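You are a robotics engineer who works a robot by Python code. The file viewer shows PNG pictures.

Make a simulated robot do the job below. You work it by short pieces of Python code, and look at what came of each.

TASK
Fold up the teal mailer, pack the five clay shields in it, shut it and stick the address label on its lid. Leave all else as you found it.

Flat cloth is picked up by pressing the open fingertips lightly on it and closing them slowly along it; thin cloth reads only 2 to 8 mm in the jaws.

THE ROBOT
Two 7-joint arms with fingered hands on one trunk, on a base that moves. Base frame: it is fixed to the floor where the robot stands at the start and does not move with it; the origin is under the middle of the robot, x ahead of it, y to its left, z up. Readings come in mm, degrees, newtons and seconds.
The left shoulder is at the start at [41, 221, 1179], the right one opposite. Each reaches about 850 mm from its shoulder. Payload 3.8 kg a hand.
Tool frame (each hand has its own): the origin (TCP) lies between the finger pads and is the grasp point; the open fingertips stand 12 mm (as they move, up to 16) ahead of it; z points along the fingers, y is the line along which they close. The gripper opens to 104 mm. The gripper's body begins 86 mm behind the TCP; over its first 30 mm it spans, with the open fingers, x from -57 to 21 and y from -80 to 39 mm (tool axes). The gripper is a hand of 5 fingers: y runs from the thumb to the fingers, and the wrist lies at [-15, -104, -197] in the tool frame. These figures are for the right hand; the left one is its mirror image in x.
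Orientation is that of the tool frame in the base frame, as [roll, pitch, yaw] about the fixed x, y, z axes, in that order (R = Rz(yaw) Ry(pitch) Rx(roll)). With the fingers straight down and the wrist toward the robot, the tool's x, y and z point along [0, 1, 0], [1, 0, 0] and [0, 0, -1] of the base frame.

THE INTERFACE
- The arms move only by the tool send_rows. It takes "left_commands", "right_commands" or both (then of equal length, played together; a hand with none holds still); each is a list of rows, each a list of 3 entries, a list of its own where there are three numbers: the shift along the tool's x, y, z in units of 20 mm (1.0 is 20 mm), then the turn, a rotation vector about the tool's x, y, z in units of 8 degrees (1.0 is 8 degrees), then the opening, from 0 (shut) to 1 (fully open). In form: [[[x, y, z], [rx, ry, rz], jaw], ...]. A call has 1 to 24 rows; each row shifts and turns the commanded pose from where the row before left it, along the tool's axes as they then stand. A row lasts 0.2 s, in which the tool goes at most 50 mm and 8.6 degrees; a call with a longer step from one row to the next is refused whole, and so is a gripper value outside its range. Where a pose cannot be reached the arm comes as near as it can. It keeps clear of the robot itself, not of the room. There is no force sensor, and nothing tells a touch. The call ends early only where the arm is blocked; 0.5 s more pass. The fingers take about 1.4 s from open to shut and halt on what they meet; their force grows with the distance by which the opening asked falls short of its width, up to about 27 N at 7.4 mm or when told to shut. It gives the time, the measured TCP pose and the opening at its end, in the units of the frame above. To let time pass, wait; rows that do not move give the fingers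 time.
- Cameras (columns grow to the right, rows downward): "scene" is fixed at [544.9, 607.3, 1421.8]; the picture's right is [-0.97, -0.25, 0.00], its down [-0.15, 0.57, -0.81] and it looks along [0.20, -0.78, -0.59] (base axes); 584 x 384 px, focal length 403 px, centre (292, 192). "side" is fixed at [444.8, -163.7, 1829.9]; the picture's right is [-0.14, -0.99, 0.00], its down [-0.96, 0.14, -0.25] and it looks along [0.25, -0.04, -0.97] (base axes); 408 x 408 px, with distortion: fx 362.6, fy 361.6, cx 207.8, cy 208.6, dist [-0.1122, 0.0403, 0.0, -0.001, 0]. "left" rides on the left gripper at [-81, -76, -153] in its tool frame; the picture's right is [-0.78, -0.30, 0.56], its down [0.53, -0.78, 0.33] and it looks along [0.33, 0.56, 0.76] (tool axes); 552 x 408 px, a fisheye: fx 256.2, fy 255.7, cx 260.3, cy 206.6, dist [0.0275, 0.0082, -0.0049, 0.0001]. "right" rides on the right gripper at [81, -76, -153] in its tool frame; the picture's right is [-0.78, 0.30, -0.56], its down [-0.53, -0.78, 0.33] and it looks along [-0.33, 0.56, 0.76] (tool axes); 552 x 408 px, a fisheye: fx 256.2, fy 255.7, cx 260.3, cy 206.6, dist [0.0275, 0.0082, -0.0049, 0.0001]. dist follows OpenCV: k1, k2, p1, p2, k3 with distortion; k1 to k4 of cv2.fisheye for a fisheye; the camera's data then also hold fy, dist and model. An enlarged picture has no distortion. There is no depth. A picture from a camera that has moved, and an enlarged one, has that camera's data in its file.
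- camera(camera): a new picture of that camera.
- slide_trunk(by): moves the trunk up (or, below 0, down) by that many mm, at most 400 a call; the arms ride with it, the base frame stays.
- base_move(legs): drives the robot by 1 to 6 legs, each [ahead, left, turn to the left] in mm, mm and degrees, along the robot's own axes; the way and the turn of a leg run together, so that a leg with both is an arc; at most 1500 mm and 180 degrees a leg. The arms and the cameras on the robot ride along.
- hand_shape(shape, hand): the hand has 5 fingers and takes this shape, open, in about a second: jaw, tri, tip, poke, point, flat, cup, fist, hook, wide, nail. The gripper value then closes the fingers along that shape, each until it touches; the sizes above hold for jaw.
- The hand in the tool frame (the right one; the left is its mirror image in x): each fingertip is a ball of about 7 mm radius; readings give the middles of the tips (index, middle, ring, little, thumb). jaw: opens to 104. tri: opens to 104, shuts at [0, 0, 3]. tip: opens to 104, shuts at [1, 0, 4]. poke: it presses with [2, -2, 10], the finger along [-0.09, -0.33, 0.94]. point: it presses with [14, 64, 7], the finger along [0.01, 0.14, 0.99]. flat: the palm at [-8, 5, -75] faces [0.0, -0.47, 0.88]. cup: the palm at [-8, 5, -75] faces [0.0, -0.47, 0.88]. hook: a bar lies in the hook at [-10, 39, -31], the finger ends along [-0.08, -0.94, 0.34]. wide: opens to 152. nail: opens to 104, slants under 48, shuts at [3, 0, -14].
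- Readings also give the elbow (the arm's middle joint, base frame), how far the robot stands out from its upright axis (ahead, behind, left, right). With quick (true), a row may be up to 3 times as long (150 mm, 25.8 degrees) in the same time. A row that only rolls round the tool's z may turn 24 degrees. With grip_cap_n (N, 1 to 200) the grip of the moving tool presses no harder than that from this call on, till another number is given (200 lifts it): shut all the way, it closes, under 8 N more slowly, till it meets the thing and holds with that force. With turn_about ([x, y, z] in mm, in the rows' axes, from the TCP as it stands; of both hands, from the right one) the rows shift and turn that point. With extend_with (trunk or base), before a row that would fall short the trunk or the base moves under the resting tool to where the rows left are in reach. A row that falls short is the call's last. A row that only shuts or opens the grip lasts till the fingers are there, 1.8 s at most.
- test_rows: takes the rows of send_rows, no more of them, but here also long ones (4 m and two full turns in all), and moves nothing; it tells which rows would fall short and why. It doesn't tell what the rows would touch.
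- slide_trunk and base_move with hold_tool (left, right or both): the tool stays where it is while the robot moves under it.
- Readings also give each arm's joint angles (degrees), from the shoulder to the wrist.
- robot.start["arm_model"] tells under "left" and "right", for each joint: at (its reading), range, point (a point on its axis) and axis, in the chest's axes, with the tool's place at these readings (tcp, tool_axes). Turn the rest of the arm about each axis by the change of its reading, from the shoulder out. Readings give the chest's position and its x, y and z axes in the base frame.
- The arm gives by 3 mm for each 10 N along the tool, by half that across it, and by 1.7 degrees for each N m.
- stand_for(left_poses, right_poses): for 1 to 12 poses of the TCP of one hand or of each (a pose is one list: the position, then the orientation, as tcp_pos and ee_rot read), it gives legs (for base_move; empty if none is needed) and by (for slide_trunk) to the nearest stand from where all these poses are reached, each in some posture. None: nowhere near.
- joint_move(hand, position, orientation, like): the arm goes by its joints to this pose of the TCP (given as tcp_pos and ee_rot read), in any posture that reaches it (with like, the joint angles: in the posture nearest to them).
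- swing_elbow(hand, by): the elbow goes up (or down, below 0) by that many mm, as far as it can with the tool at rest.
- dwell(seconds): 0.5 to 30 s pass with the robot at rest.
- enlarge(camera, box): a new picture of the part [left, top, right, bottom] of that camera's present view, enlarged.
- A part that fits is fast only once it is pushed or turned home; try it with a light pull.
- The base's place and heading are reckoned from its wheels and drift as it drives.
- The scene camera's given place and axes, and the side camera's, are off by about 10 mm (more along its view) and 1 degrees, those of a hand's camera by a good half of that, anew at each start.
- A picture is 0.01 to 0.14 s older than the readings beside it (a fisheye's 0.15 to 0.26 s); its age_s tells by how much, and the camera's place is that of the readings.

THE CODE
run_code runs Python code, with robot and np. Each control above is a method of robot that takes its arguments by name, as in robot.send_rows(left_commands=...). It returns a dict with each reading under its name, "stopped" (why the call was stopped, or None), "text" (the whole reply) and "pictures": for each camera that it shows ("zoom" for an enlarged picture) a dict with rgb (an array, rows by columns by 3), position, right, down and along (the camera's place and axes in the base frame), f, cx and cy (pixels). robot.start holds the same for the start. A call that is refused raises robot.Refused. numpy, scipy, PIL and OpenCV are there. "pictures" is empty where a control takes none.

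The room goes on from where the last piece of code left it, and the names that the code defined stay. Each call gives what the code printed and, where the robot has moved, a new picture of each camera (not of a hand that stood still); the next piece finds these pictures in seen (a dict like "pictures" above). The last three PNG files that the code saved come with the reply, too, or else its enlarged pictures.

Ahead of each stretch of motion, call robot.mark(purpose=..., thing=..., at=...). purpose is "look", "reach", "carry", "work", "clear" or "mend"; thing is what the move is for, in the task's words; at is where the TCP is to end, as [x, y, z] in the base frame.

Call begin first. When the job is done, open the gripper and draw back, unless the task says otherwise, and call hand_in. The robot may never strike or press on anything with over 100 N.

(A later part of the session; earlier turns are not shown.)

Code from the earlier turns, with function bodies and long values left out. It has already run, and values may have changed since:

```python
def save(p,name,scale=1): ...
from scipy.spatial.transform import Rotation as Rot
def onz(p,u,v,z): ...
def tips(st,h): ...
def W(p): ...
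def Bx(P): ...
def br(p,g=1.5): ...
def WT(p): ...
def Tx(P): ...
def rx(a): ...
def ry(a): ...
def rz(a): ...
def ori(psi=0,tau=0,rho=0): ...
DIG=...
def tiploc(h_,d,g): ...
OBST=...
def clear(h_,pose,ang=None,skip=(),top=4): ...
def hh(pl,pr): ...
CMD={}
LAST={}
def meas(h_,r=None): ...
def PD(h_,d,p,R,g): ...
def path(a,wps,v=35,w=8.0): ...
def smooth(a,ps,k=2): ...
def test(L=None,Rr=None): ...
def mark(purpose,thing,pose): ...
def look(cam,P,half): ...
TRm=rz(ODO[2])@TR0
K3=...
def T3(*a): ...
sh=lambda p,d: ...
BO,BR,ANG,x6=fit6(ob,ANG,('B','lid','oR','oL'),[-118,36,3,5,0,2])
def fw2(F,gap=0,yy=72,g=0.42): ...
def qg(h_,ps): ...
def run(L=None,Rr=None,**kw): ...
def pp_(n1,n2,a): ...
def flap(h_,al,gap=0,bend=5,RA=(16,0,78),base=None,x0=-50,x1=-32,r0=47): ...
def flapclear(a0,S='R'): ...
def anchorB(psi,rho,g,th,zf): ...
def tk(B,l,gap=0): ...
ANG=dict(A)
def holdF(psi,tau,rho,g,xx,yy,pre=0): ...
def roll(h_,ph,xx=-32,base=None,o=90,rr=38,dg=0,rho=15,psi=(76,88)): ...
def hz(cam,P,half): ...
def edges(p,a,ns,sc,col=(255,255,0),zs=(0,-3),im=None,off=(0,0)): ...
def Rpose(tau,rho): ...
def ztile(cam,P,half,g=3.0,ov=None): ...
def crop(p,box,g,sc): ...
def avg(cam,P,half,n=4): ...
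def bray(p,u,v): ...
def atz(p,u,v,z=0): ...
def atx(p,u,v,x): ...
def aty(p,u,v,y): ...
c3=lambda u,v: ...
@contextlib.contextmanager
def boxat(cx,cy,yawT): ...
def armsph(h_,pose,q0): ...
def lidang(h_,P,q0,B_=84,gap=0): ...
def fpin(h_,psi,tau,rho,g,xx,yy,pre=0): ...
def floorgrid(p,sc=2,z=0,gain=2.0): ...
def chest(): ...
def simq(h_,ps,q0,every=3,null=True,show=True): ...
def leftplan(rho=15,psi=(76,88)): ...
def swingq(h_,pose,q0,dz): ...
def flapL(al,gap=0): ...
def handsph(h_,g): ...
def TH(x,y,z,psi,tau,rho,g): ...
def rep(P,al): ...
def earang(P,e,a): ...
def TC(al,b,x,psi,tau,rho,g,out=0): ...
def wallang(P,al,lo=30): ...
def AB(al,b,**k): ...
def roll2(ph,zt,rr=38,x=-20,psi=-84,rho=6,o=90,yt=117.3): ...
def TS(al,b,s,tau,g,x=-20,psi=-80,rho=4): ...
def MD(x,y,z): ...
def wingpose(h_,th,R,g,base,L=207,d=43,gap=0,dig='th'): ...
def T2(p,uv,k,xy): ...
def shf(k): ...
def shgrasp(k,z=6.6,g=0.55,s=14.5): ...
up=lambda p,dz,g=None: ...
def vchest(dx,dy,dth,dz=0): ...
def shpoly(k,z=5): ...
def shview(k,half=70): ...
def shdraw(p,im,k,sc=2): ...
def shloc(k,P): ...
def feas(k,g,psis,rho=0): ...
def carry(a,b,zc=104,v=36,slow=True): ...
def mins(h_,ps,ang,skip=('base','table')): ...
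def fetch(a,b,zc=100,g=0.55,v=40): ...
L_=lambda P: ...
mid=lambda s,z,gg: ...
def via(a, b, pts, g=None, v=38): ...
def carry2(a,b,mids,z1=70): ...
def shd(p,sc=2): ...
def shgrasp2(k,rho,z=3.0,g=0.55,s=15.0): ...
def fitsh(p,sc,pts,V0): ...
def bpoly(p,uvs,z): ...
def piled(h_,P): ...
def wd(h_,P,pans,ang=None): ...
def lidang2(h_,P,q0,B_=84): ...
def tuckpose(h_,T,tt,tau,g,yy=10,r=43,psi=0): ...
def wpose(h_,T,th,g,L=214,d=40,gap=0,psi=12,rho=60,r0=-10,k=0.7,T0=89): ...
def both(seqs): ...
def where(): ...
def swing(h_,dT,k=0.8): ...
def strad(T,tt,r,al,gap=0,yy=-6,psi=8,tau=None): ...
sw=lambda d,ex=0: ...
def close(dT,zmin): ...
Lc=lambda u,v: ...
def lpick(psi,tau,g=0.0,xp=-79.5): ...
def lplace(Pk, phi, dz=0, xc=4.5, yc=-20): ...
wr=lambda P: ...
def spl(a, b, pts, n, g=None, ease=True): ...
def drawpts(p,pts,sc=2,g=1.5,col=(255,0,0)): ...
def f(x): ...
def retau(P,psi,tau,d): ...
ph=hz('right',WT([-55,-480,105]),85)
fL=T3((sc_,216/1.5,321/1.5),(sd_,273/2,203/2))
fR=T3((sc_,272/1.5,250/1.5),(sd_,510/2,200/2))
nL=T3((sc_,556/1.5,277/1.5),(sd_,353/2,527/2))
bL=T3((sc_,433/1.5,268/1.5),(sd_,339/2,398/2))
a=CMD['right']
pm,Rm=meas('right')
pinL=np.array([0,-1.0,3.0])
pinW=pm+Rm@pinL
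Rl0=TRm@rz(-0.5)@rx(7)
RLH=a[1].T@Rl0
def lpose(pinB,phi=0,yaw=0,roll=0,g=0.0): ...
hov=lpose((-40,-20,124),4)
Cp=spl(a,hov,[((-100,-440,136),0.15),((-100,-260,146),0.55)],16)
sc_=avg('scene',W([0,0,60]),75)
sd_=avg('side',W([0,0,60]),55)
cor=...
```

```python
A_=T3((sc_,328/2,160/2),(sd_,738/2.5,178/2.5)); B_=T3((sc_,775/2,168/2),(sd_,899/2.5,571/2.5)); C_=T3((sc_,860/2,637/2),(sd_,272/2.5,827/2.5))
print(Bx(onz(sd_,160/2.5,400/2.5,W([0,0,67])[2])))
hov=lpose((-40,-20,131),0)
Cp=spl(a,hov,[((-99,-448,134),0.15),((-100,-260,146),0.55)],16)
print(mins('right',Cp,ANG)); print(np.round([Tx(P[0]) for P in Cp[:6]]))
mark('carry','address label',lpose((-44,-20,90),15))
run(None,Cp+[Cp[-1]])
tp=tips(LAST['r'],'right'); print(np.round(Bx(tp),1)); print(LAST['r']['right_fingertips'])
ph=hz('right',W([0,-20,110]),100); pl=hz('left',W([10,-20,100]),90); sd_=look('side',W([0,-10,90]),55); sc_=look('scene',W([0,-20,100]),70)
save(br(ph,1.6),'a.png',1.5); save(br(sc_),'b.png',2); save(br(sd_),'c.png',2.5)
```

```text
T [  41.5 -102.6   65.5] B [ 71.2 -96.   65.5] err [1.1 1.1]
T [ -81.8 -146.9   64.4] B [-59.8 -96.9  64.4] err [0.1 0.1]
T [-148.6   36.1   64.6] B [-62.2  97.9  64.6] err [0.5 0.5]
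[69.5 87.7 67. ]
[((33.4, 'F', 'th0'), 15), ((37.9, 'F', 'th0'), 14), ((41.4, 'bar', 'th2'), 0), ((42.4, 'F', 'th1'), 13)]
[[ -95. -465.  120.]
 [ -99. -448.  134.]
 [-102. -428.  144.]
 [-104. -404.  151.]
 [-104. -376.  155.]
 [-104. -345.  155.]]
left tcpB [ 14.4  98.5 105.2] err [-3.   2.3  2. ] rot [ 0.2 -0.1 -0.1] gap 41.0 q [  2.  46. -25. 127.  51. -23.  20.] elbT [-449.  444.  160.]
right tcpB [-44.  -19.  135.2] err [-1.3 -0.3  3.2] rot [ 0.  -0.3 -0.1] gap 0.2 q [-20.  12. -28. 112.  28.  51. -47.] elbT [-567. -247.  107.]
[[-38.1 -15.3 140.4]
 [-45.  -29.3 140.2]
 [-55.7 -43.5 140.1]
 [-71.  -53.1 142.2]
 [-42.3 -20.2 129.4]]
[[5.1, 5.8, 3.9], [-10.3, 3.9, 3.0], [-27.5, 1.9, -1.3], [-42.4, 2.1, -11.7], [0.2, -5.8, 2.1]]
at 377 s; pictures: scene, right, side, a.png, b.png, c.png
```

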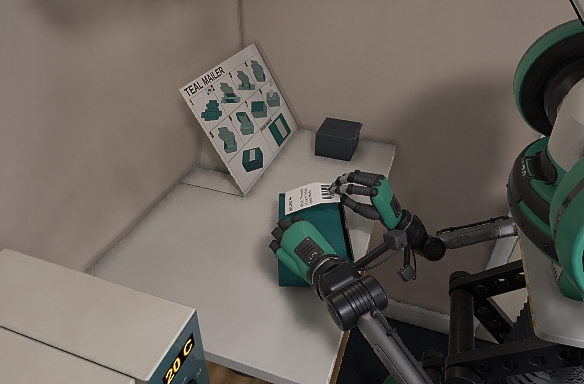

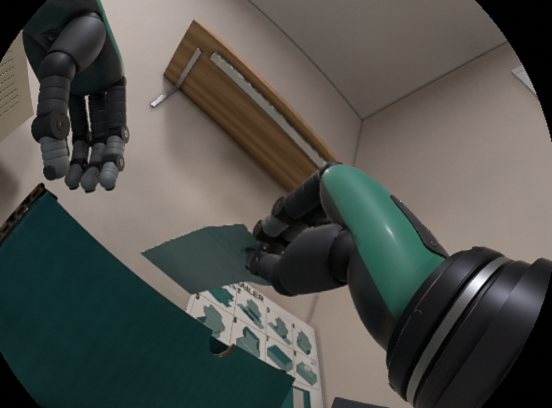

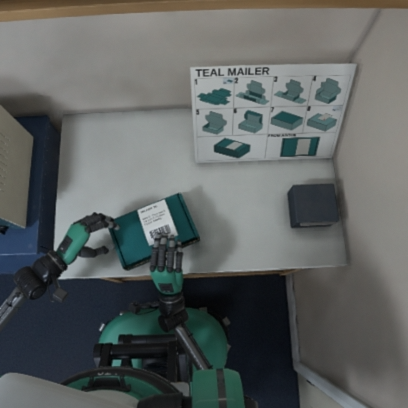

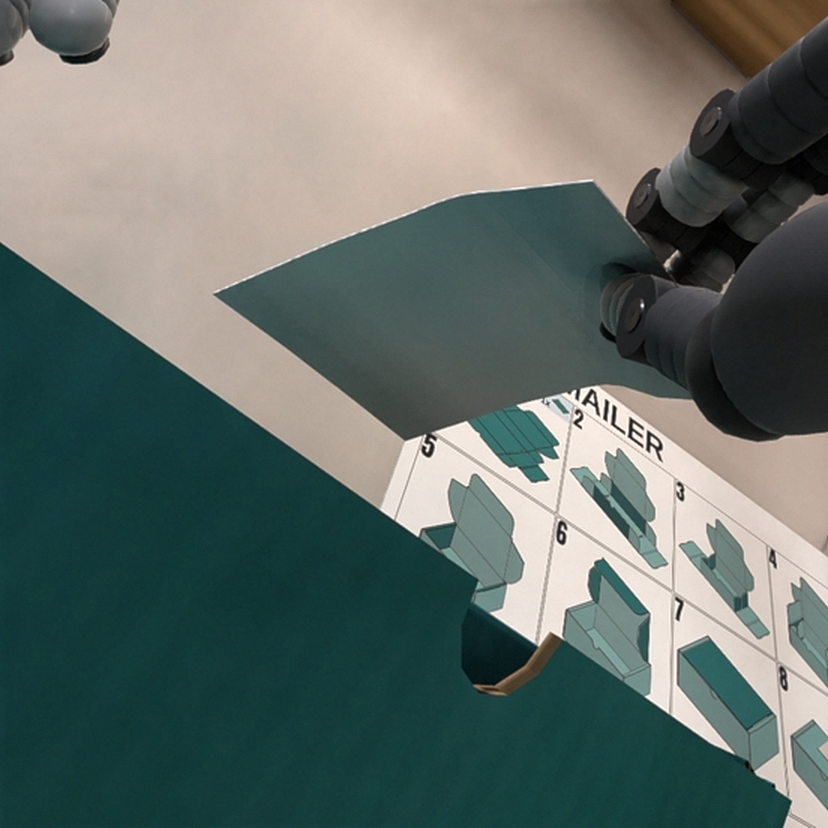

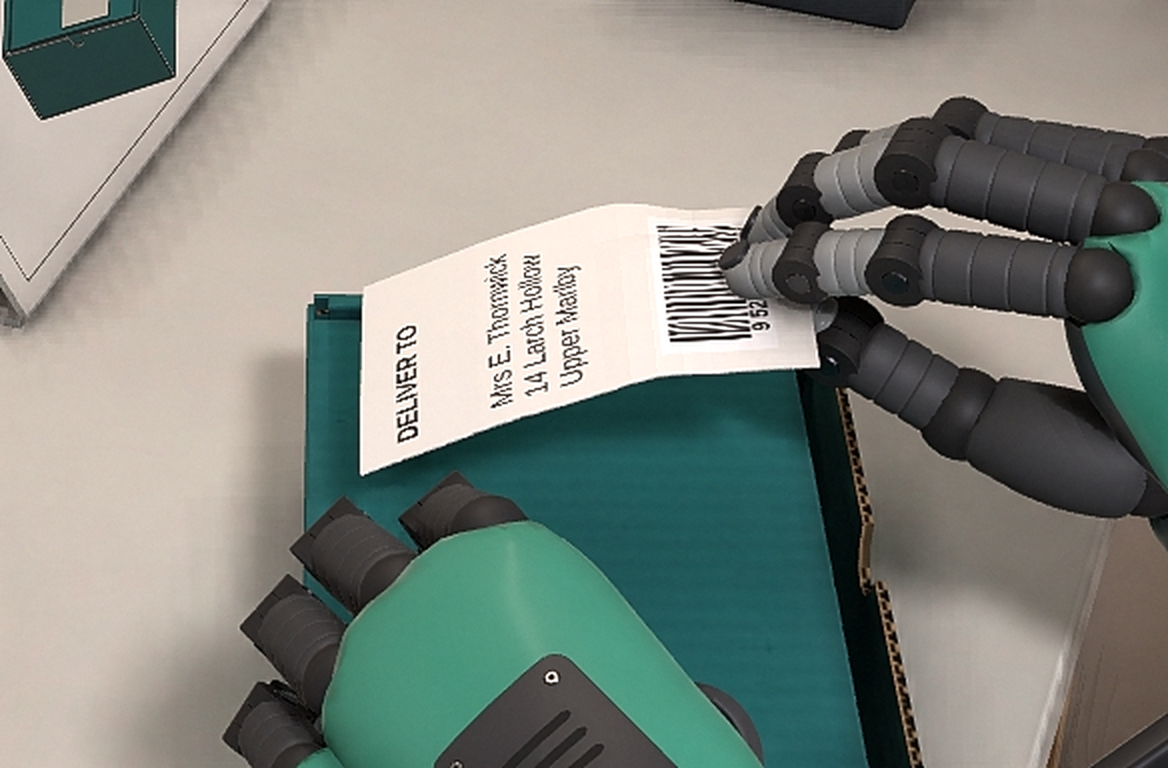

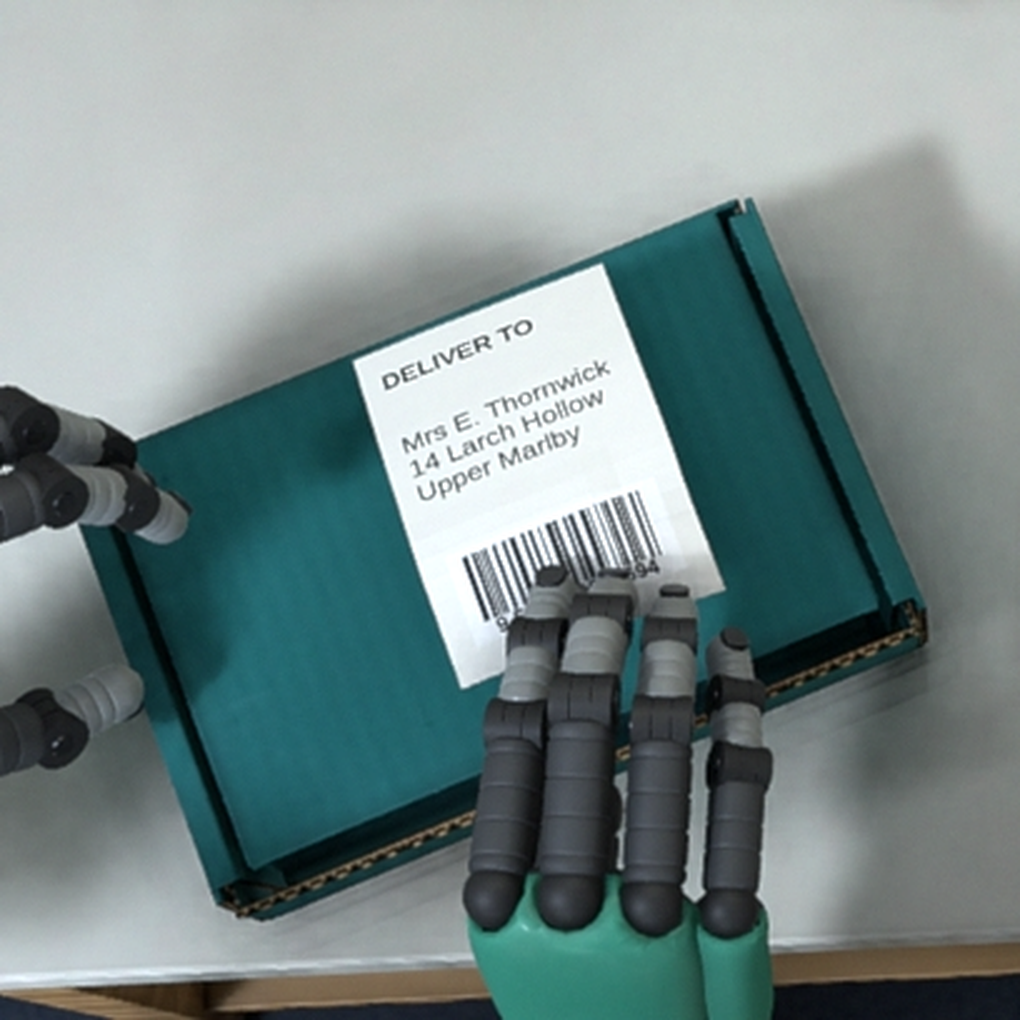

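```python
fL=T3((sc_,361/2,475/2),(sd_,353/2.5,359/2.5))
fLh=T3((sc_,361/2,475/2),(sd_,353/2.5,359/2.5),(ph,214/1.5,294/1.5))
fR=T3((sc_,363/2,288/2),(sd_,602/2.5,264/2.5))
fRh=T3((sc_,363/2,288/2),(sd_,602/2.5,264/2.5),(ph,405/1.5,440/1.5))
nL=T3((sc_,819/2,367/2),(sd_,461/2.5,689/2.5))
nLh=T3((sc_,819/2,367/2),(sd_,461/2.5,689/2.5),(ph,593/1.5,180/1.5))
print('nR',Bx(onz(sd_,724/2.5,590/2.5,W([0,0,135])[2])))
# left edge profile on plane y=const
def ony(p,u,v,y):
    o,d=bray(p,u,v); return o+d*(y-o[1])/d[1]
for u,v in [(819,367),(740,371),(660,375),(620,384),(560,403),(500,422),(430,447),(361,475)]: print(np.round(ony(sc_,u/2,v/2,19.5),1))
print('pinch',Bx(meas('right')[0]+meas('right')[1]@pinL))
print(np.round(Bx(tips(LAST['r'],'left')),1)); print(np.round(BR.T@CMD['left'][1],2))
save(br(pl,1.4),'a.png',1.5)
```

```text
T [ -9.6   0.6 102.8] B [ 57.2  18.3 102.8] err [0.2 0.2]
T [ -9.1  -1.  101.1] B [ 57.1  16.7 101.1] err [0.2 1.9 1.8]
T [ 15.7 -71.3 103.7] B [ 57.2 -57.9 103.7] err [0.2 0.2]
T [ 15.9 -72.6 102.3] B [ 57.  -59.1 102.3] err [0.6 1.4 1.4]
T [-111.4  -35.   136.7] B [-50.7  18.5 136.7] err [0.2 0.2]
T [-111.1  -36.1  135.1] B [-50.7  17.4 135.1] err [0.8 1.3 1.1]
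nR [-51.8 -56.8 135. ]
[-50.3  19.5 137.6]
[-31.9  19.5 136.1]
[-13.2  19.5 134.7]
[ -3.9  19.5 131.9]
[ 10.   19.5 126. ]
[ 24.   19.5 120.2]
[ 40.5  19.5 112.4]
[ 57.   19.5 103.6]
pinch [-41.3 -20.3 134.2]
[[ 28.4  78.9 118.2]
 [ 41.9  85.7 109.8]
 [ 53.7  96.8 103.8]
 [ 66.2 110.9 107.4]
 [ -5.7 110.9  89.2]]
[[ 0.7  0.7 -0.1]
 [ 0.5 -0.5 -0.7]
 [-0.5  0.5 -0.7]]
at 377 s; pictures: a.png
```

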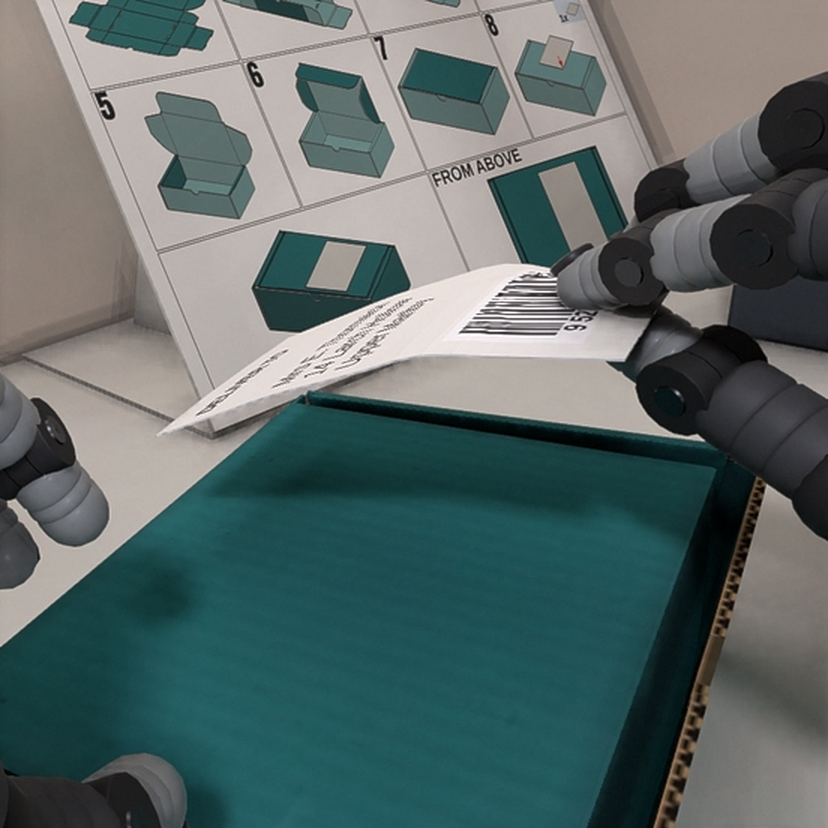

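```python
ER=np.array([-1.3,-0.3,3.2])
lp=lambda x,z,phi,g=0.0,y=-20.5:lpose(np.array([x,y,z])-ER,phi,-0.3,0,g)
r1=lp(-36.6,101,2); r2=lp(-38.0,91,17)
print(clear('right',r1,ANG,('base',),3),clear('right',r2,ANG,('base',),3))
EL=np.array([-2.0,1.5,2.2])
def ldab(x,y,z,psi,tau=-3,rho=0,g=0.15): return PD('left','md',np.array([x,y,z])-EL,ori(psi,tau,rho),g)
print(DIG.keys())
for psi in (0,-15,-30):
  for tau,rho in ((-3,0),(-3,5),(-3,-5)):
    P=ldab(43,-20,73.5,psi,tau,rho)
    print(psi,tau,rho,hh(P,r2),[np.round(Bx(P[0]+P[1]@tiploc('left',d,P[2]))+EL,1).tolist() for d in DIG])
```

```text
[(4.7, 'F', 'th1'), (8.1, 'lid', 'th1'), (8.1, 'tk', 'th1')] [(6.0, 'F', 'th1'), (6.0, 'lid', 'th1'), (6.0, 'tk', 'th1')]
dict_keys(['ix', 'md', 'rg', 'lt', 'th'])
0 -3 0 (28.4, 'th1', 'ix2') [[43.0, -37.0, 73.8], [43.0, -20.0, 73.5], [44.2, -3.9, 77.4], [46.1, 11.1, 90.5], [12.6, -31.0, 76.2]]
0 -3 5 (29.2, 'th1', 'ix2') [[43.0, -37.0, 72.3], [43.0, -20.0, 73.5], [44.2, -4.3, 78.8], [46.1, 9.6, 93.1], [12.6, -31.2, 75.3]]
0 -3 -5 (27.7, 'th1', 'ix2') [[43.0, -36.9, 75.2], [43.0, -20.0, 73.5], [44.2, -3.6, 76.0], [46.1, 12.5, 87.7], [12.6, -30.7, 77.2]]
-15 -3 0 (24.9, 'th1', 'ix2') [[38.6, -36.4, 73.8], [43.0, -20.0, 73.5], [48.3, -4.7, 77.4], [54.1, 9.3, 90.5], [10.8, -22.8, 76.2]]
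-15 -3 5 (24.7, 'th1', 'ix2') [[38.6, -36.4, 72.3], [43.0, -20.0, 73.5], [48.2, -5.1, 78.8], [53.7, 7.7, 93.1], [10.8, -23.0, 75.3]]
-15 -3 -5 (25.2, 'th1', 'ix2') [[38.6, -36.3, 75.2], [43.0, -20.0, 73.5], [48.4, -4.4, 76.0], [54.4, 10.6, 87.7], [10.9, -22.5, 77.2]]
-30 -3 0 (25.4, 'th1', 'ix2') [[34.5, -34.7, 73.8], [43.0, -20.0, 73.5], [52.1, -6.6, 77.4], [61.3, 5.4, 90.5], [11.2, -14.3, 76.2]]
-30 -3 5 (23.7, 'th1', 'ix2') [[34.5, -34.7, 72.3], [43.0, -20.0, 73.5], [51.9, -6.9, 78.8], [60.5, 4.0, 93.1], [11.1, -14.5, 75.3]]
-30 -3 -5 (26.8, 'th1', 'ix2') [[34.5, -34.6, 75.2], [43.0, -20.0, 73.5], [52.2, -6.4, 76.0], [62.0, 6.6, 87.7], [11.3, -14.1, 77.2]]
at 377 s; pictures: none, as the robot has not moved
```

```python
for psi,tau,rho in ((-15,-4,-5),(-30,-4,-5),(-15,-10,-5)):
    P=ldab(47,-19,73.5,psi,tau,rho,0.04); H=up(P,26)
    Lp=spl(CMD['left'],H,[(Tx(W([30,45,116])),0.5)],9)
    print(psi,tau,rho,np.degrees(Rot.from_matrix(CMD['left'][1].T@H[1]).magnitude()),hh(P,r2),[np.round(Bx(P[0]+P[1]@tiploc('left',d,P[2]))+EL,1).tolist() for d in DIG])
    simq('left',Lp+[P],LAST['r']['left_joint angles'],every=3)
    test(Lp+[P,ldab(9,-19,73.5,psi,tau,rho,0.04),ldab(-30,-19,73.5,psi,tau,rho,0.04)])
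```

```text
-15 -4 -5 53.671579054046056 (38.9, 'th1', 'ix2') [[42.6, -35.4, 75.1], [47.0, -19.0, 73.5], [52.4, -3.6, 76.0], [59.2, 11.2, 86.8], [25.9, -24.5, 76.8]]
0 [ 20.  88. 107.] [  4.  39. -24. 128.  42. -34.  26.] dq 11 e 0 elb [-444.  416.  139.]
3 [ 29.  51. 116.] [ 19.  24. -32. 127.  18. -68.  42.] dq 11 e 0 elb [-378.  346.  114.]
6 [ 35.   1. 110.] [ 40.  12. -48. 111.  11. -91.  57.] dq 7 e 0 elb [-283.  284.  147.]
9 [ 38. -28.  77.] [ 55.  10. -63.  97.  19. -94.  70.] dq 5 e 0 elb [-234.  266.  193.]
left 12 every row is in reach
left fingertips at the last pose, as now bent (base frame): [[645.0, -94.0, 878.0], [647.0, -77.0, 876.0], [647.0, -60.0, 878.0], [651.0, -45.0, 889.0], [590.0, -86.0, 882.0]]
-30 -4 -5 47.582629201282536 (39.2, 'th1', 'ix2') [[38.5, -33.7, 75.1], [47.0, -19.0, 73.5], [56.3, -5.5, 76.0], [66.6, 7.0, 86.8], [25.2, -18.8, 76.8]]
0 [ 20.  88. 107.] [  5.  40. -25. 127.  44. -33.  24.] dq 10 e 0 elb [-439.  422.  144.]
3 [ 29.  51. 116.] [ 22.  28. -33. 126.  27. -64.  37.] dq 10 e 0 elb [-367.  366.  126.]
6 [ 34.   2. 110.] [ 43.  18. -49. 112.  23. -84.  49.] dq 7 e 0 elb [-274.  313.  161.]
9 [ 36. -25.  77.] [ 57.  15. -64.  99.  28. -85.  58.] dq 4 e 0 elb [-230.  294.  204.]
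left 12 every row is in reach
left fingertips at the last pose, as now bent (base frame): [[640.0, -98.0, 877.0], [646.0, -82.0, 876.0], [651.0, -65.0, 878.0], [658.0, -52.0, 889.0], [588.0, -76.0, 882.0]]
-15 -10 -5 56.56561657797061 (42.3, 'th1', 'ix2') [[42.6, -35.4, 75.1], [47.0, -19.0, 73.5], [52.8, -3.7, 75.9], [60.7, 10.7, 86.3], [26.2, -24.4, 78.8]]
0 [ 20.  88. 107.] [  4.  39. -24. 128.  42. -35.  26.] dq 11 e 0 elb [-442.  417.  140.]
3 [ 29.  51. 116.] [ 21.  25. -33. 126.  22. -70.  43.] dq 11 e 0 elb [-366.  351.  120.]
6 [ 36.   1. 111.] [ 46.  15. -50. 109.  21. -92.  60.] dq 8 e 0 elb [-263.  294.  166.]
9 [ 38. -28.  78.] [ 63.  12. -68.  93.  33. -91.  73.] dq 6 e 0 elb [-211.  275.  227.]
left 12 every row is in reach
left fingertips at the last pose, as now bent (base frame): [[645.0, -94.0, 876.0], [646.0, -77.0, 874.0], [647.0, -60.0, 876.0], [652.0, -45.0, 886.0], [590.0, -86.0, 886.0]]
at 377 s; pictures: scene, side
```

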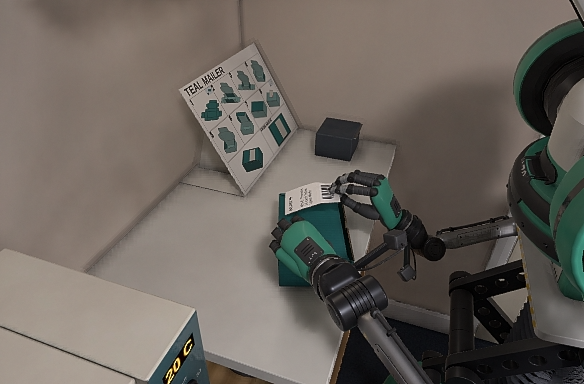

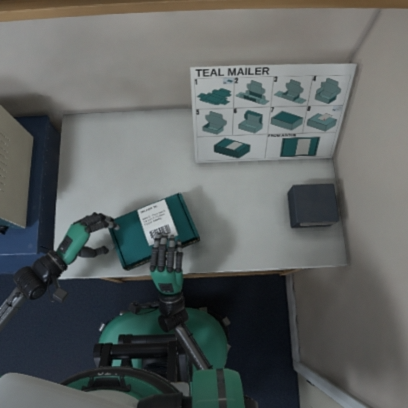

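```python
LD=lambda x,y,z,g=0.04:ldab(x,y,z,-20,-5,-5,g)
H=LD(47,-19,96)
Rr_=path(CMD['right'],[(r1,9),(r2,2.6)],w=4)
Rr_=smooth(CMD['right'],Rr_,1)
Lp=spl(CMD['left'],H,[(Tx(W([26,60,116])),0.4),(Tx(W([34,10,116])),0.85)],12)
Lp=[(p[0],p[1],g) for p,g in zip(Lp,np.r_[np.linspace(0.37,0.04,8),[0.04]*4])]
Rr_+= [Rr_[-1]]*(len(Lp)+1-len(Rr_)); Lp+=[Lp[-1]]
for l,r_ in zip(Lp,Rr_): print(np.round(Bx(l[0])),np.round(Bx(r_[0])),hh(l,r_),clear('left',l,ANG,('base',),1),clear('right',r_,ANG,('base',),1))
```

```text
[ 19.  90. 105.] [-42. -19. 124.] (95.7, 'ix2', 'ix2') [(15.5, 'iL', 'th2')] [(26.3, 'F', 'th0')]
[ 21.  83. 108.] [-40. -19. 116.] (90.0, 'ix2', 'ix2') [(21.4, 'iL', 'th2')] [(19.6, 'F', 'th0')]
[ 23.  75. 111.] [-39. -19. 107.] (84.5, 'ix2', 'ix2') [(27.3, 'lid', 'th2')] [(12.5, 'F', 'th1')]
[ 25.  66. 114.] [-38. -19. 100.] (79.7, 'ix2', 'ix2') [(32.2, 'lid', 'th2')] [(6.9, 'F', 'th1')]
[ 27.  57. 117.] [-38. -19.  97.] (73.0, 'th2', 'ix1') [(36.8, 'lid', 'rg2')] [(5.4, 'F', 'th1')]
[ 28.  49. 120.] [-38. -19.  94.] (66.3, 'th2', 'ix1') [(39.2, 'lid', 'rg2')] [(5.5, 'F', 'th1')]
[ 30.  39. 121.] [-39. -19.  92.] (60.4, 'th2', 'ix1') [(40.8, 'lid', 'rg2')] [(5.8, 'F', 'th1')]
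[ 32.  28. 120.] [-39. -19.  90.] (55.3, 'th2', 'ix1') [(41.0, 'lid', 'rg2')] [(6.0, 'F', 'th1')]
[ 33.  15. 118.] [-39. -19.  90.] (50.5, 'th2', 'ix1') [(38.1, 'lid', 'md2')] [(6.0, 'F', 'th1')]
[ 35.   0. 112.] [-39. -19.  90.] (46.7, 'th2', 'ix1') [(32.9, 'lid', 'md2')] [(6.0, 'F', 'th1')]
[ 36. -14. 106.] [-39. -19.  90.] (44.4, 'th2', 'ix2') [(26.5, 'lid', 'md2')] [(6.0, 'F', 'th1')]
[ 37. -27. 100.] [-39. -19.  90.] (44.3, 'th2', 'ix2') [(20.4, 'lid', 'md2')] [(6.0, 'F', 'th1')]
[ 37. -27. 100.] [-39. -19.  90.] (44.3, 'th2', 'ix2') [(20.4, 'lid', 'md2')] [(6.0, 'F', 'th1')]
at 377 s; pictures: none, as the robot has not moved
```

```python
mark('carry','address label',r2)
run(Lp,Rr_)
print(np.round(Bx(tips(LAST['r'],'right')),1)); print(np.round(Bx(tips(LAST['r'],'left')),1))
pl=hz('left',W([10,-20,70]),95); sd_=look('side',W([0,-10,70]),55); sc_=look('scene',W([0,-20,70]),70)
save(drawpts(pl,cor,2,1.3),'a.png'); save(drawpts(sc_,cor,2,1.4),'b.png'); save(drawpts(sd_,cor,2.5,1.4),'c.png')
```

```text
left tcpB [ 33.8 -24.7 100.1] err [-3.4  2.7  0.6] rot [ 0.2 -0.1  0.1] gap 4.1 q [ 51.   7. -55.  99.  17. -97.  60.] elbT [-243.  256.  182.]
right tcpB [-39.7 -19.6  92.9] err [-0.7 -0.6  3.3] rot [-0.  -0.3  0.1] gap 0.2 q [-25.  12. -26. 118.  40.  35. -61.] elbT [-590. -247.  115.]
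[[-33.5 -17.4  94.7]
 [-38.9 -31.   98.1]
 [-49.5 -44.1 101.1]
 [-63.5 -53.6 107.5]
 [-39.8 -20.8  86.9]]
[[ 40.3 -34.1  95.9]
 [ 45.1 -18.2  94.1]
 [ 51.7  -1.8  97.3]
 [ 60.4  10.5 106.7]
 [ 24.9 -21.   97. ]]
at 380 s; pictures: scene, right, left, side, a.png, b.png, c.png
```

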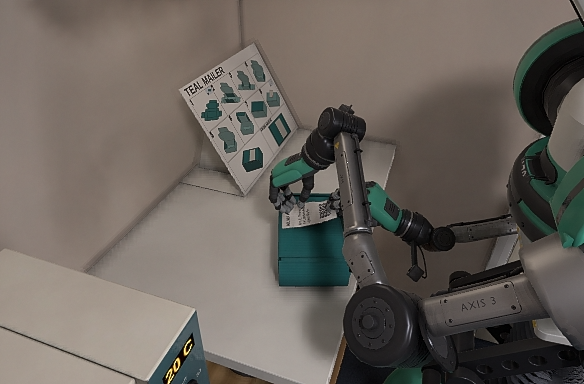

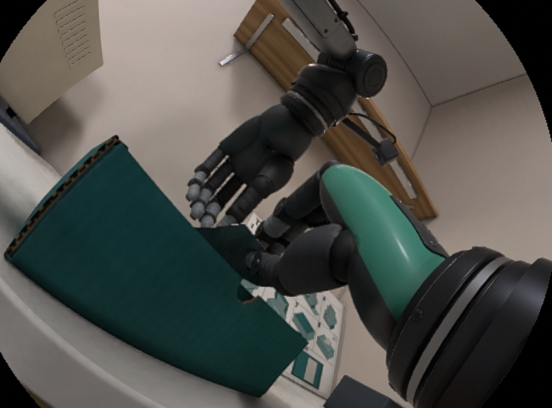

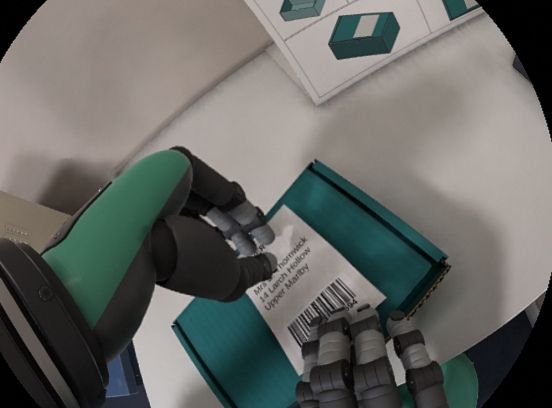

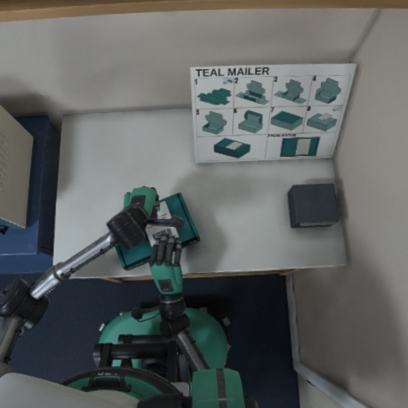

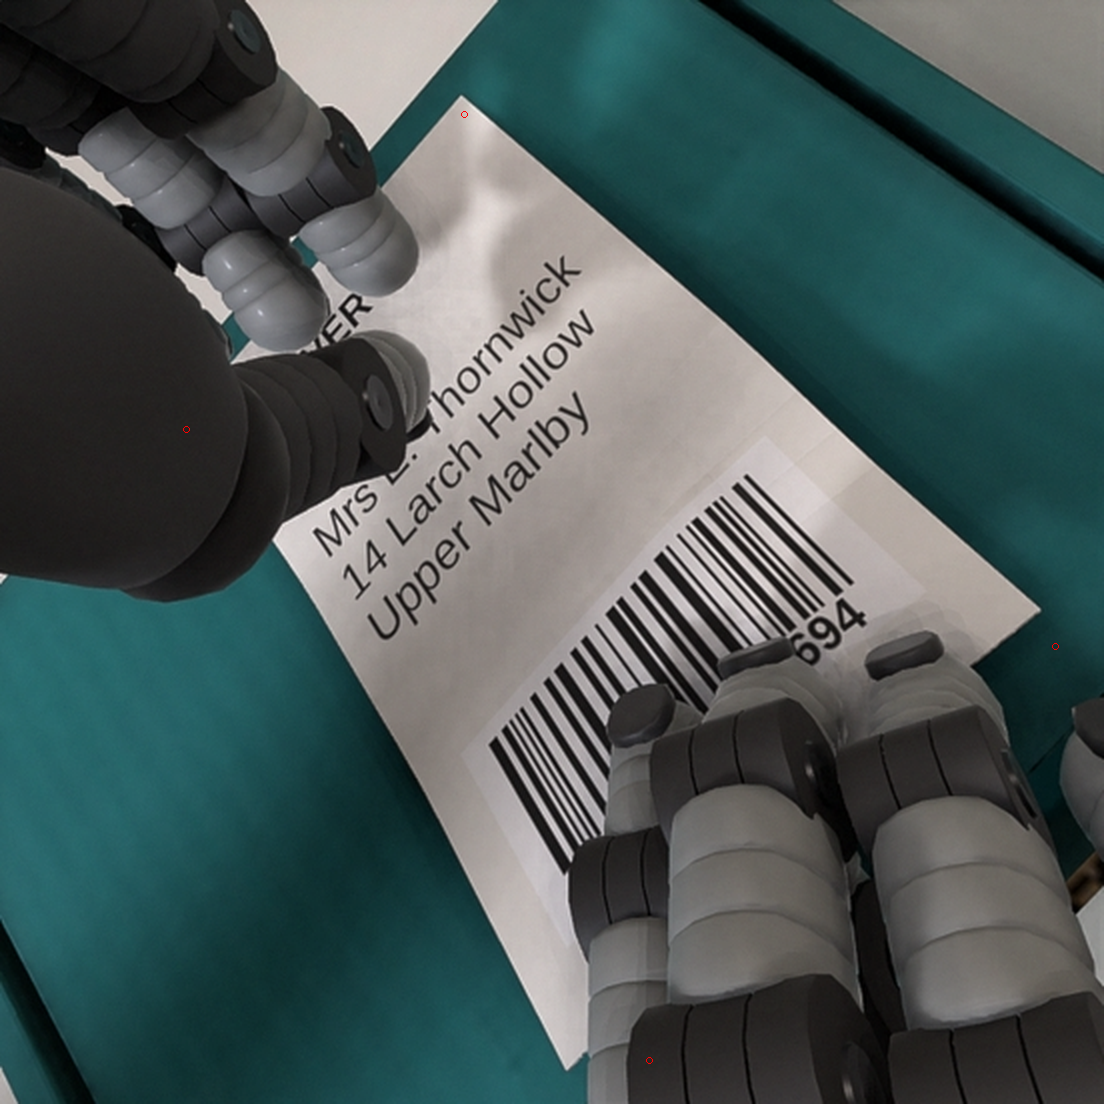

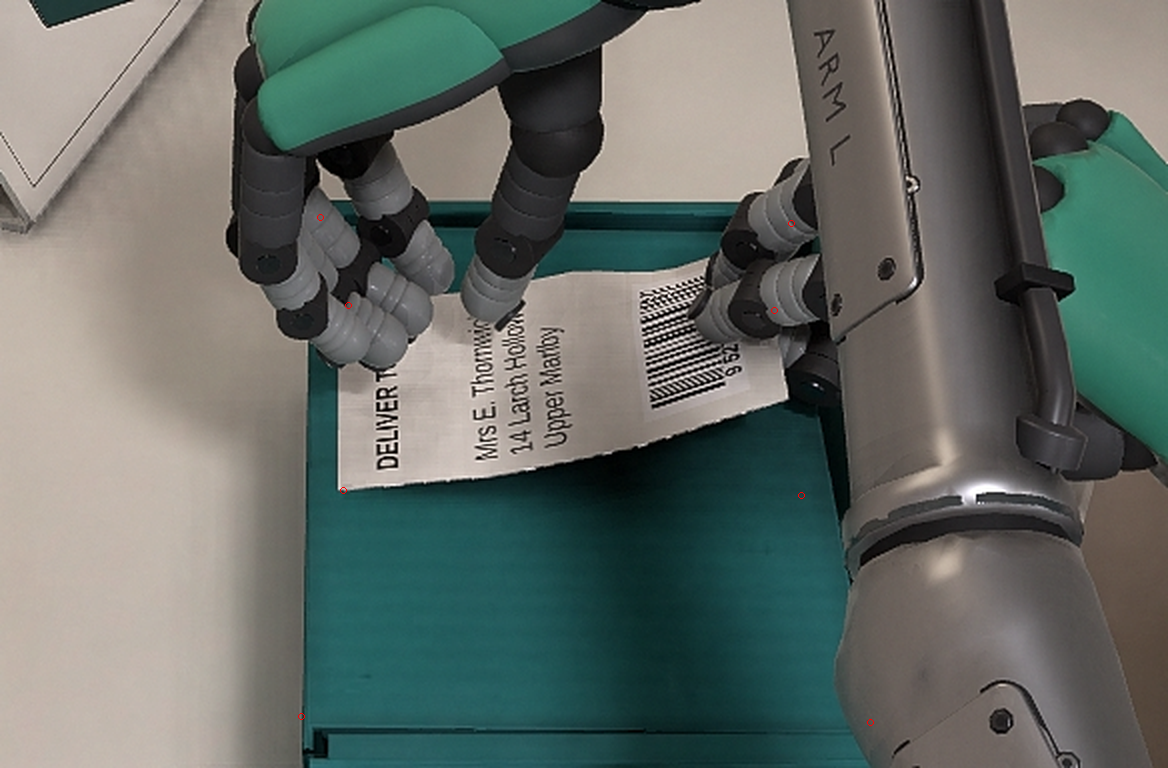

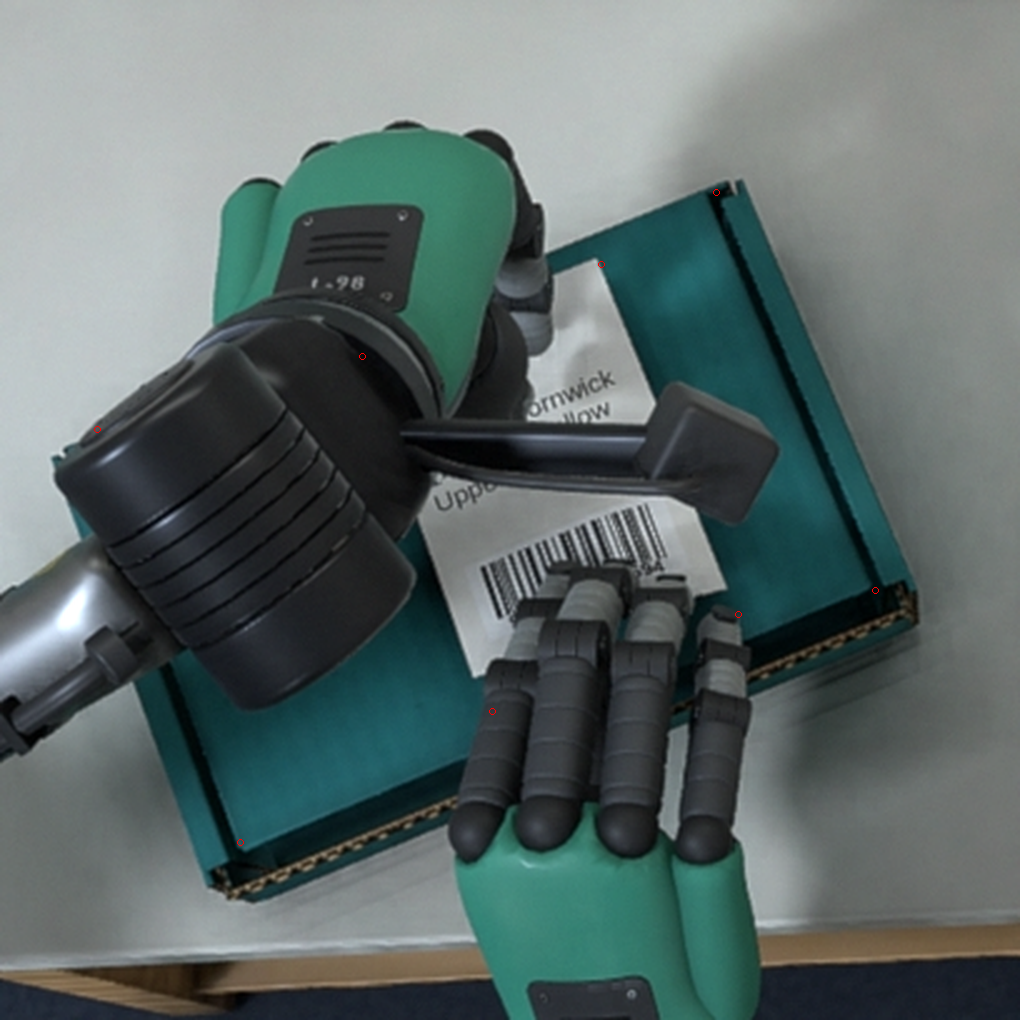

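```python
P1=LD(49,-19.5,72.3)
ps=path(CMD['left'],[(LD(49,-19.5,78),7),(P1,2)])
mark('work','address label',P1)
run(ps+[P1],None)
print(np.round(Bx(tips(LAST['r'],'right')),1)); print(np.round(Bx(tips(LAST['r'],'left')),1))
pl=hz('left',W([10,-20,70]),110); sc_=look('scene',W([0,-20,70]),55)
save(drawpts(pl,cor,2,1.3),'a.png'); save(drawpts(sc_,cor,2,1.4),'b.png')
```

```text
left tcpB [ 35.7 -24.   78.8] err [-3.6  4.   3. ] rot [ 0.  -0.2  0. ] gap 4.1 q [ 49.   8. -56.  98.  16. -94.  60.] elbT [-251.  261.  175.]
right tcpB [-39.6 -19.7  92.8] err [-0.7 -0.8  3.2] rot [-0.  -0.3  0. ] gap 0.2 q [-25.  12. -26. 118.  40.  35. -61.] elbT [-590. -247.  115.]
[[-32.4 -15.5  93.5]
 [-38.5 -31.7  99. ]
 [-49.4 -44.2 101. ]
 [-63.5 -53.7 107.4]
 [-39.7 -20.9  86.8]]
[[ 42.1 -33.3  74.7]
 [ 48.1 -16.9  74.5]
 [ 53.6  -1.   76. ]
 [ 62.2  11.3  85.4]
 [ 26.7 -20.2  75.7]]
at 382 s; pictures: scene, left, side, a.png, b.png
```

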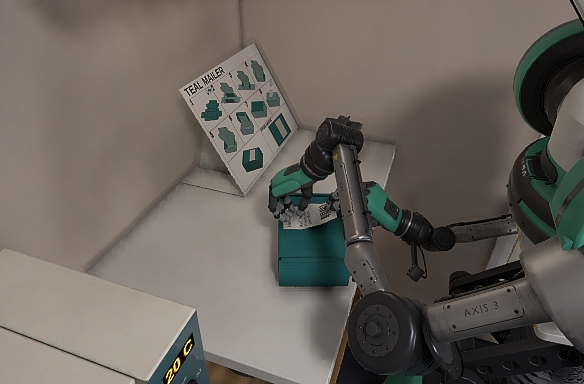

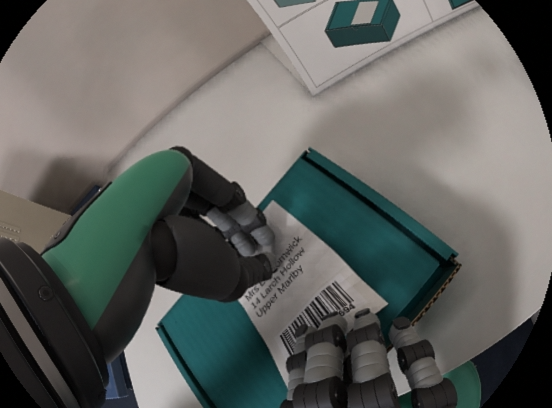

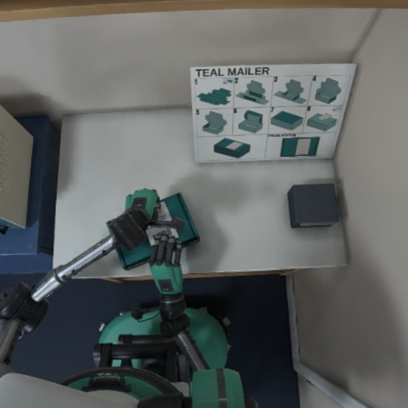

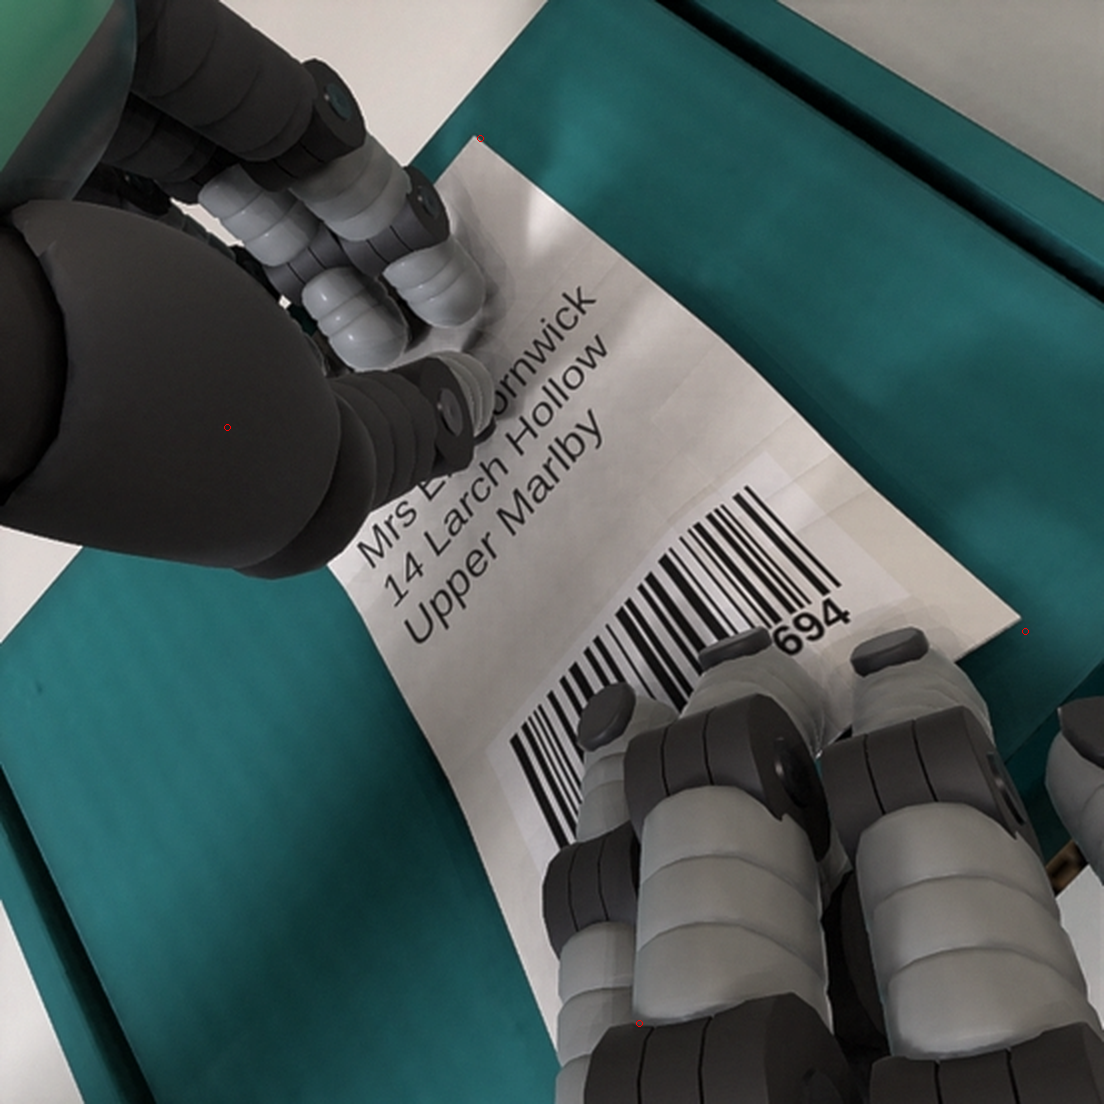

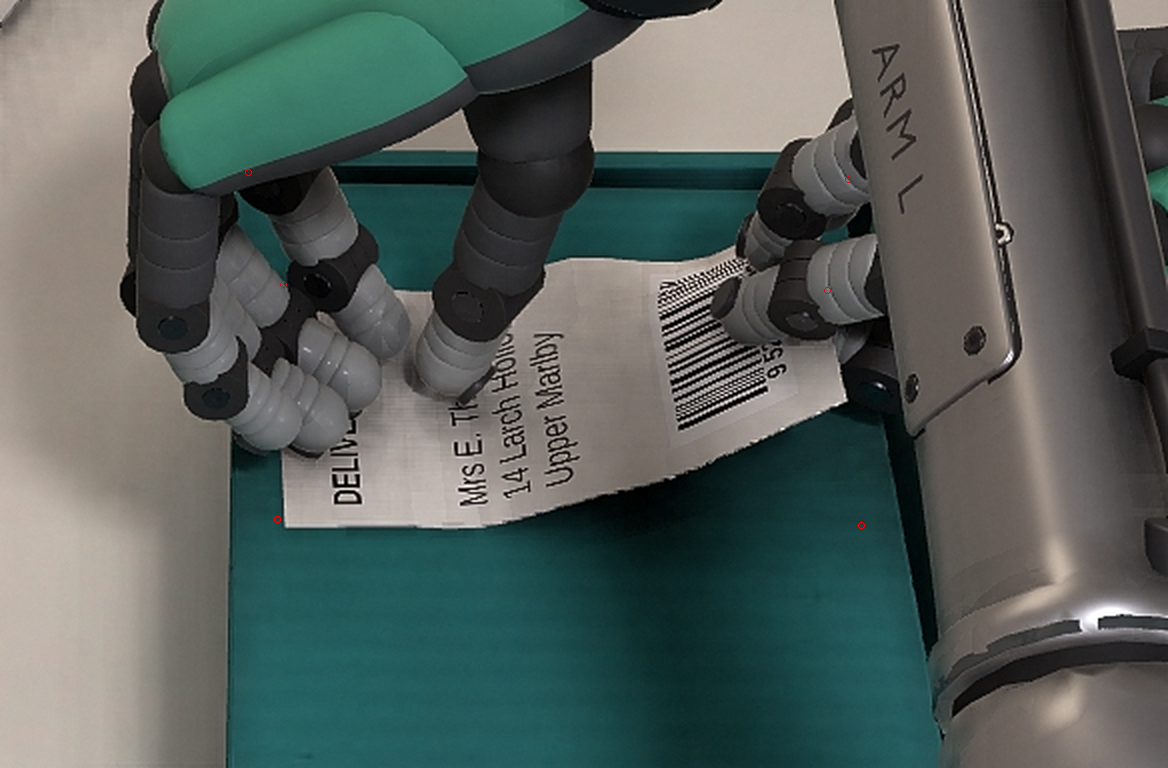

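```python
a=CMD['right']
print(np.round(BR.T@a[1],2))
o1=(a[0]+BR@[-1,0,1.5],a[1],0.09)
o2=(a[0]+BR@[-32,-2,5],a[1],0.14)
def rhold(x,y,z,psi,tau,rho,g): return PD('right','ix',np.array([x,y,z])-ER,ori(psi,tau,rho),g)
for psi,tau,rho,g in ((-5,45,0,0.36),(10,45,0,0.36),(10,40,0,0.36),(20,40,0,0.4)):
    P=rhold(-47,-86,72.5,psi,tau,rho,g); Pa=sh(P,ER)
    print(psi,tau,[np.round(Bx(Pa[0]+Pa[1]@tiploc('right',d,g)),1).tolist() for d in DIG],clear('right',Pa,ANG,('base',),4),hh(LD(-35,-37,72),P),hh(LD(-35,-20,72),P))
print(clear('right',sh(o1,ER),ANG,('base',),2),clear('right',sh(o2,ER),ANG,('base',),2))
```

```text
[[ 0.3  0.3  0.9]
 [ 0.9  0.1 -0.4]
 [-0.2  0.9 -0.3]]
-5 45 [[-47.0, -86.0, 72.5], [-48.0, -103.0, 72.1], [-51.6, -119.1, 75.6], [-63.0, -133.1, 86.1], [-84.7, -88.7, 36.3]] [(-3.4, 'sR', 'md2'), (-3.3, 'iR', 'md2'), (-1.0, 'oR', 'md2'), (-0.9, 'lid', 'ix2')] (15.6, 'ix2', 'ix2') (29.7, 'ix1', 'ix1')
10 45 [[-47.0, -86.0, 72.5], [-43.5, -102.7, 72.1], [-42.9, -119.1, 75.6], [-50.3, -135.7, 86.1], [-82.7, -98.4, 36.3]] [(-3.4, 'sR', 'md2'), (-3.3, 'iR', 'md2'), (-0.9, 'lid', 'ix2'), (-0.7, 'oR', 'md2')] (16.3, 'ix2', 'ix2') (30.9, 'ix2', 'ix2')
10 40 [[-47.0, -86.0, 72.5], [-43.6, -102.7, 72.1], [-42.6, -119.1, 75.7], [-49.0, -135.5, 87.1], [-85.7, -98.9, 39.6]] [(-3.4, 'iR', 'md2'), (-3.4, 'sR', 'md2'), (-0.9, 'lid', 'ix2'), (-0.7, 'oR', 'md2')] (15.7, 'ix2', 'ix2') (29.7, 'ix1', 'ix1')
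20 40 [[-47.0, -86.0, 72.5], [-40.7, -101.8, 72.1], [-36.9, -117.9, 75.7], [-40.7, -135.2, 87.2], [-85.8, -106.5, 37.0]] [(-3.4, 'iR', 'md2'), (-3.4, 'sR', 'md2'), (-0.9, 'lid', 'ix2'), (-0.4, 'wR', 'md2')] (16.2, 'ix2', 'ix2') (30.7, 'ix1', 'ix1')
[(7.6, 'lid', 'th2'), (7.7, 'F', 'th1')] [(9.2, 'F', 'th2'), (14.1, 'lid', 'th2')]
at 382 s; pictures: none, as the robot has not moved
```

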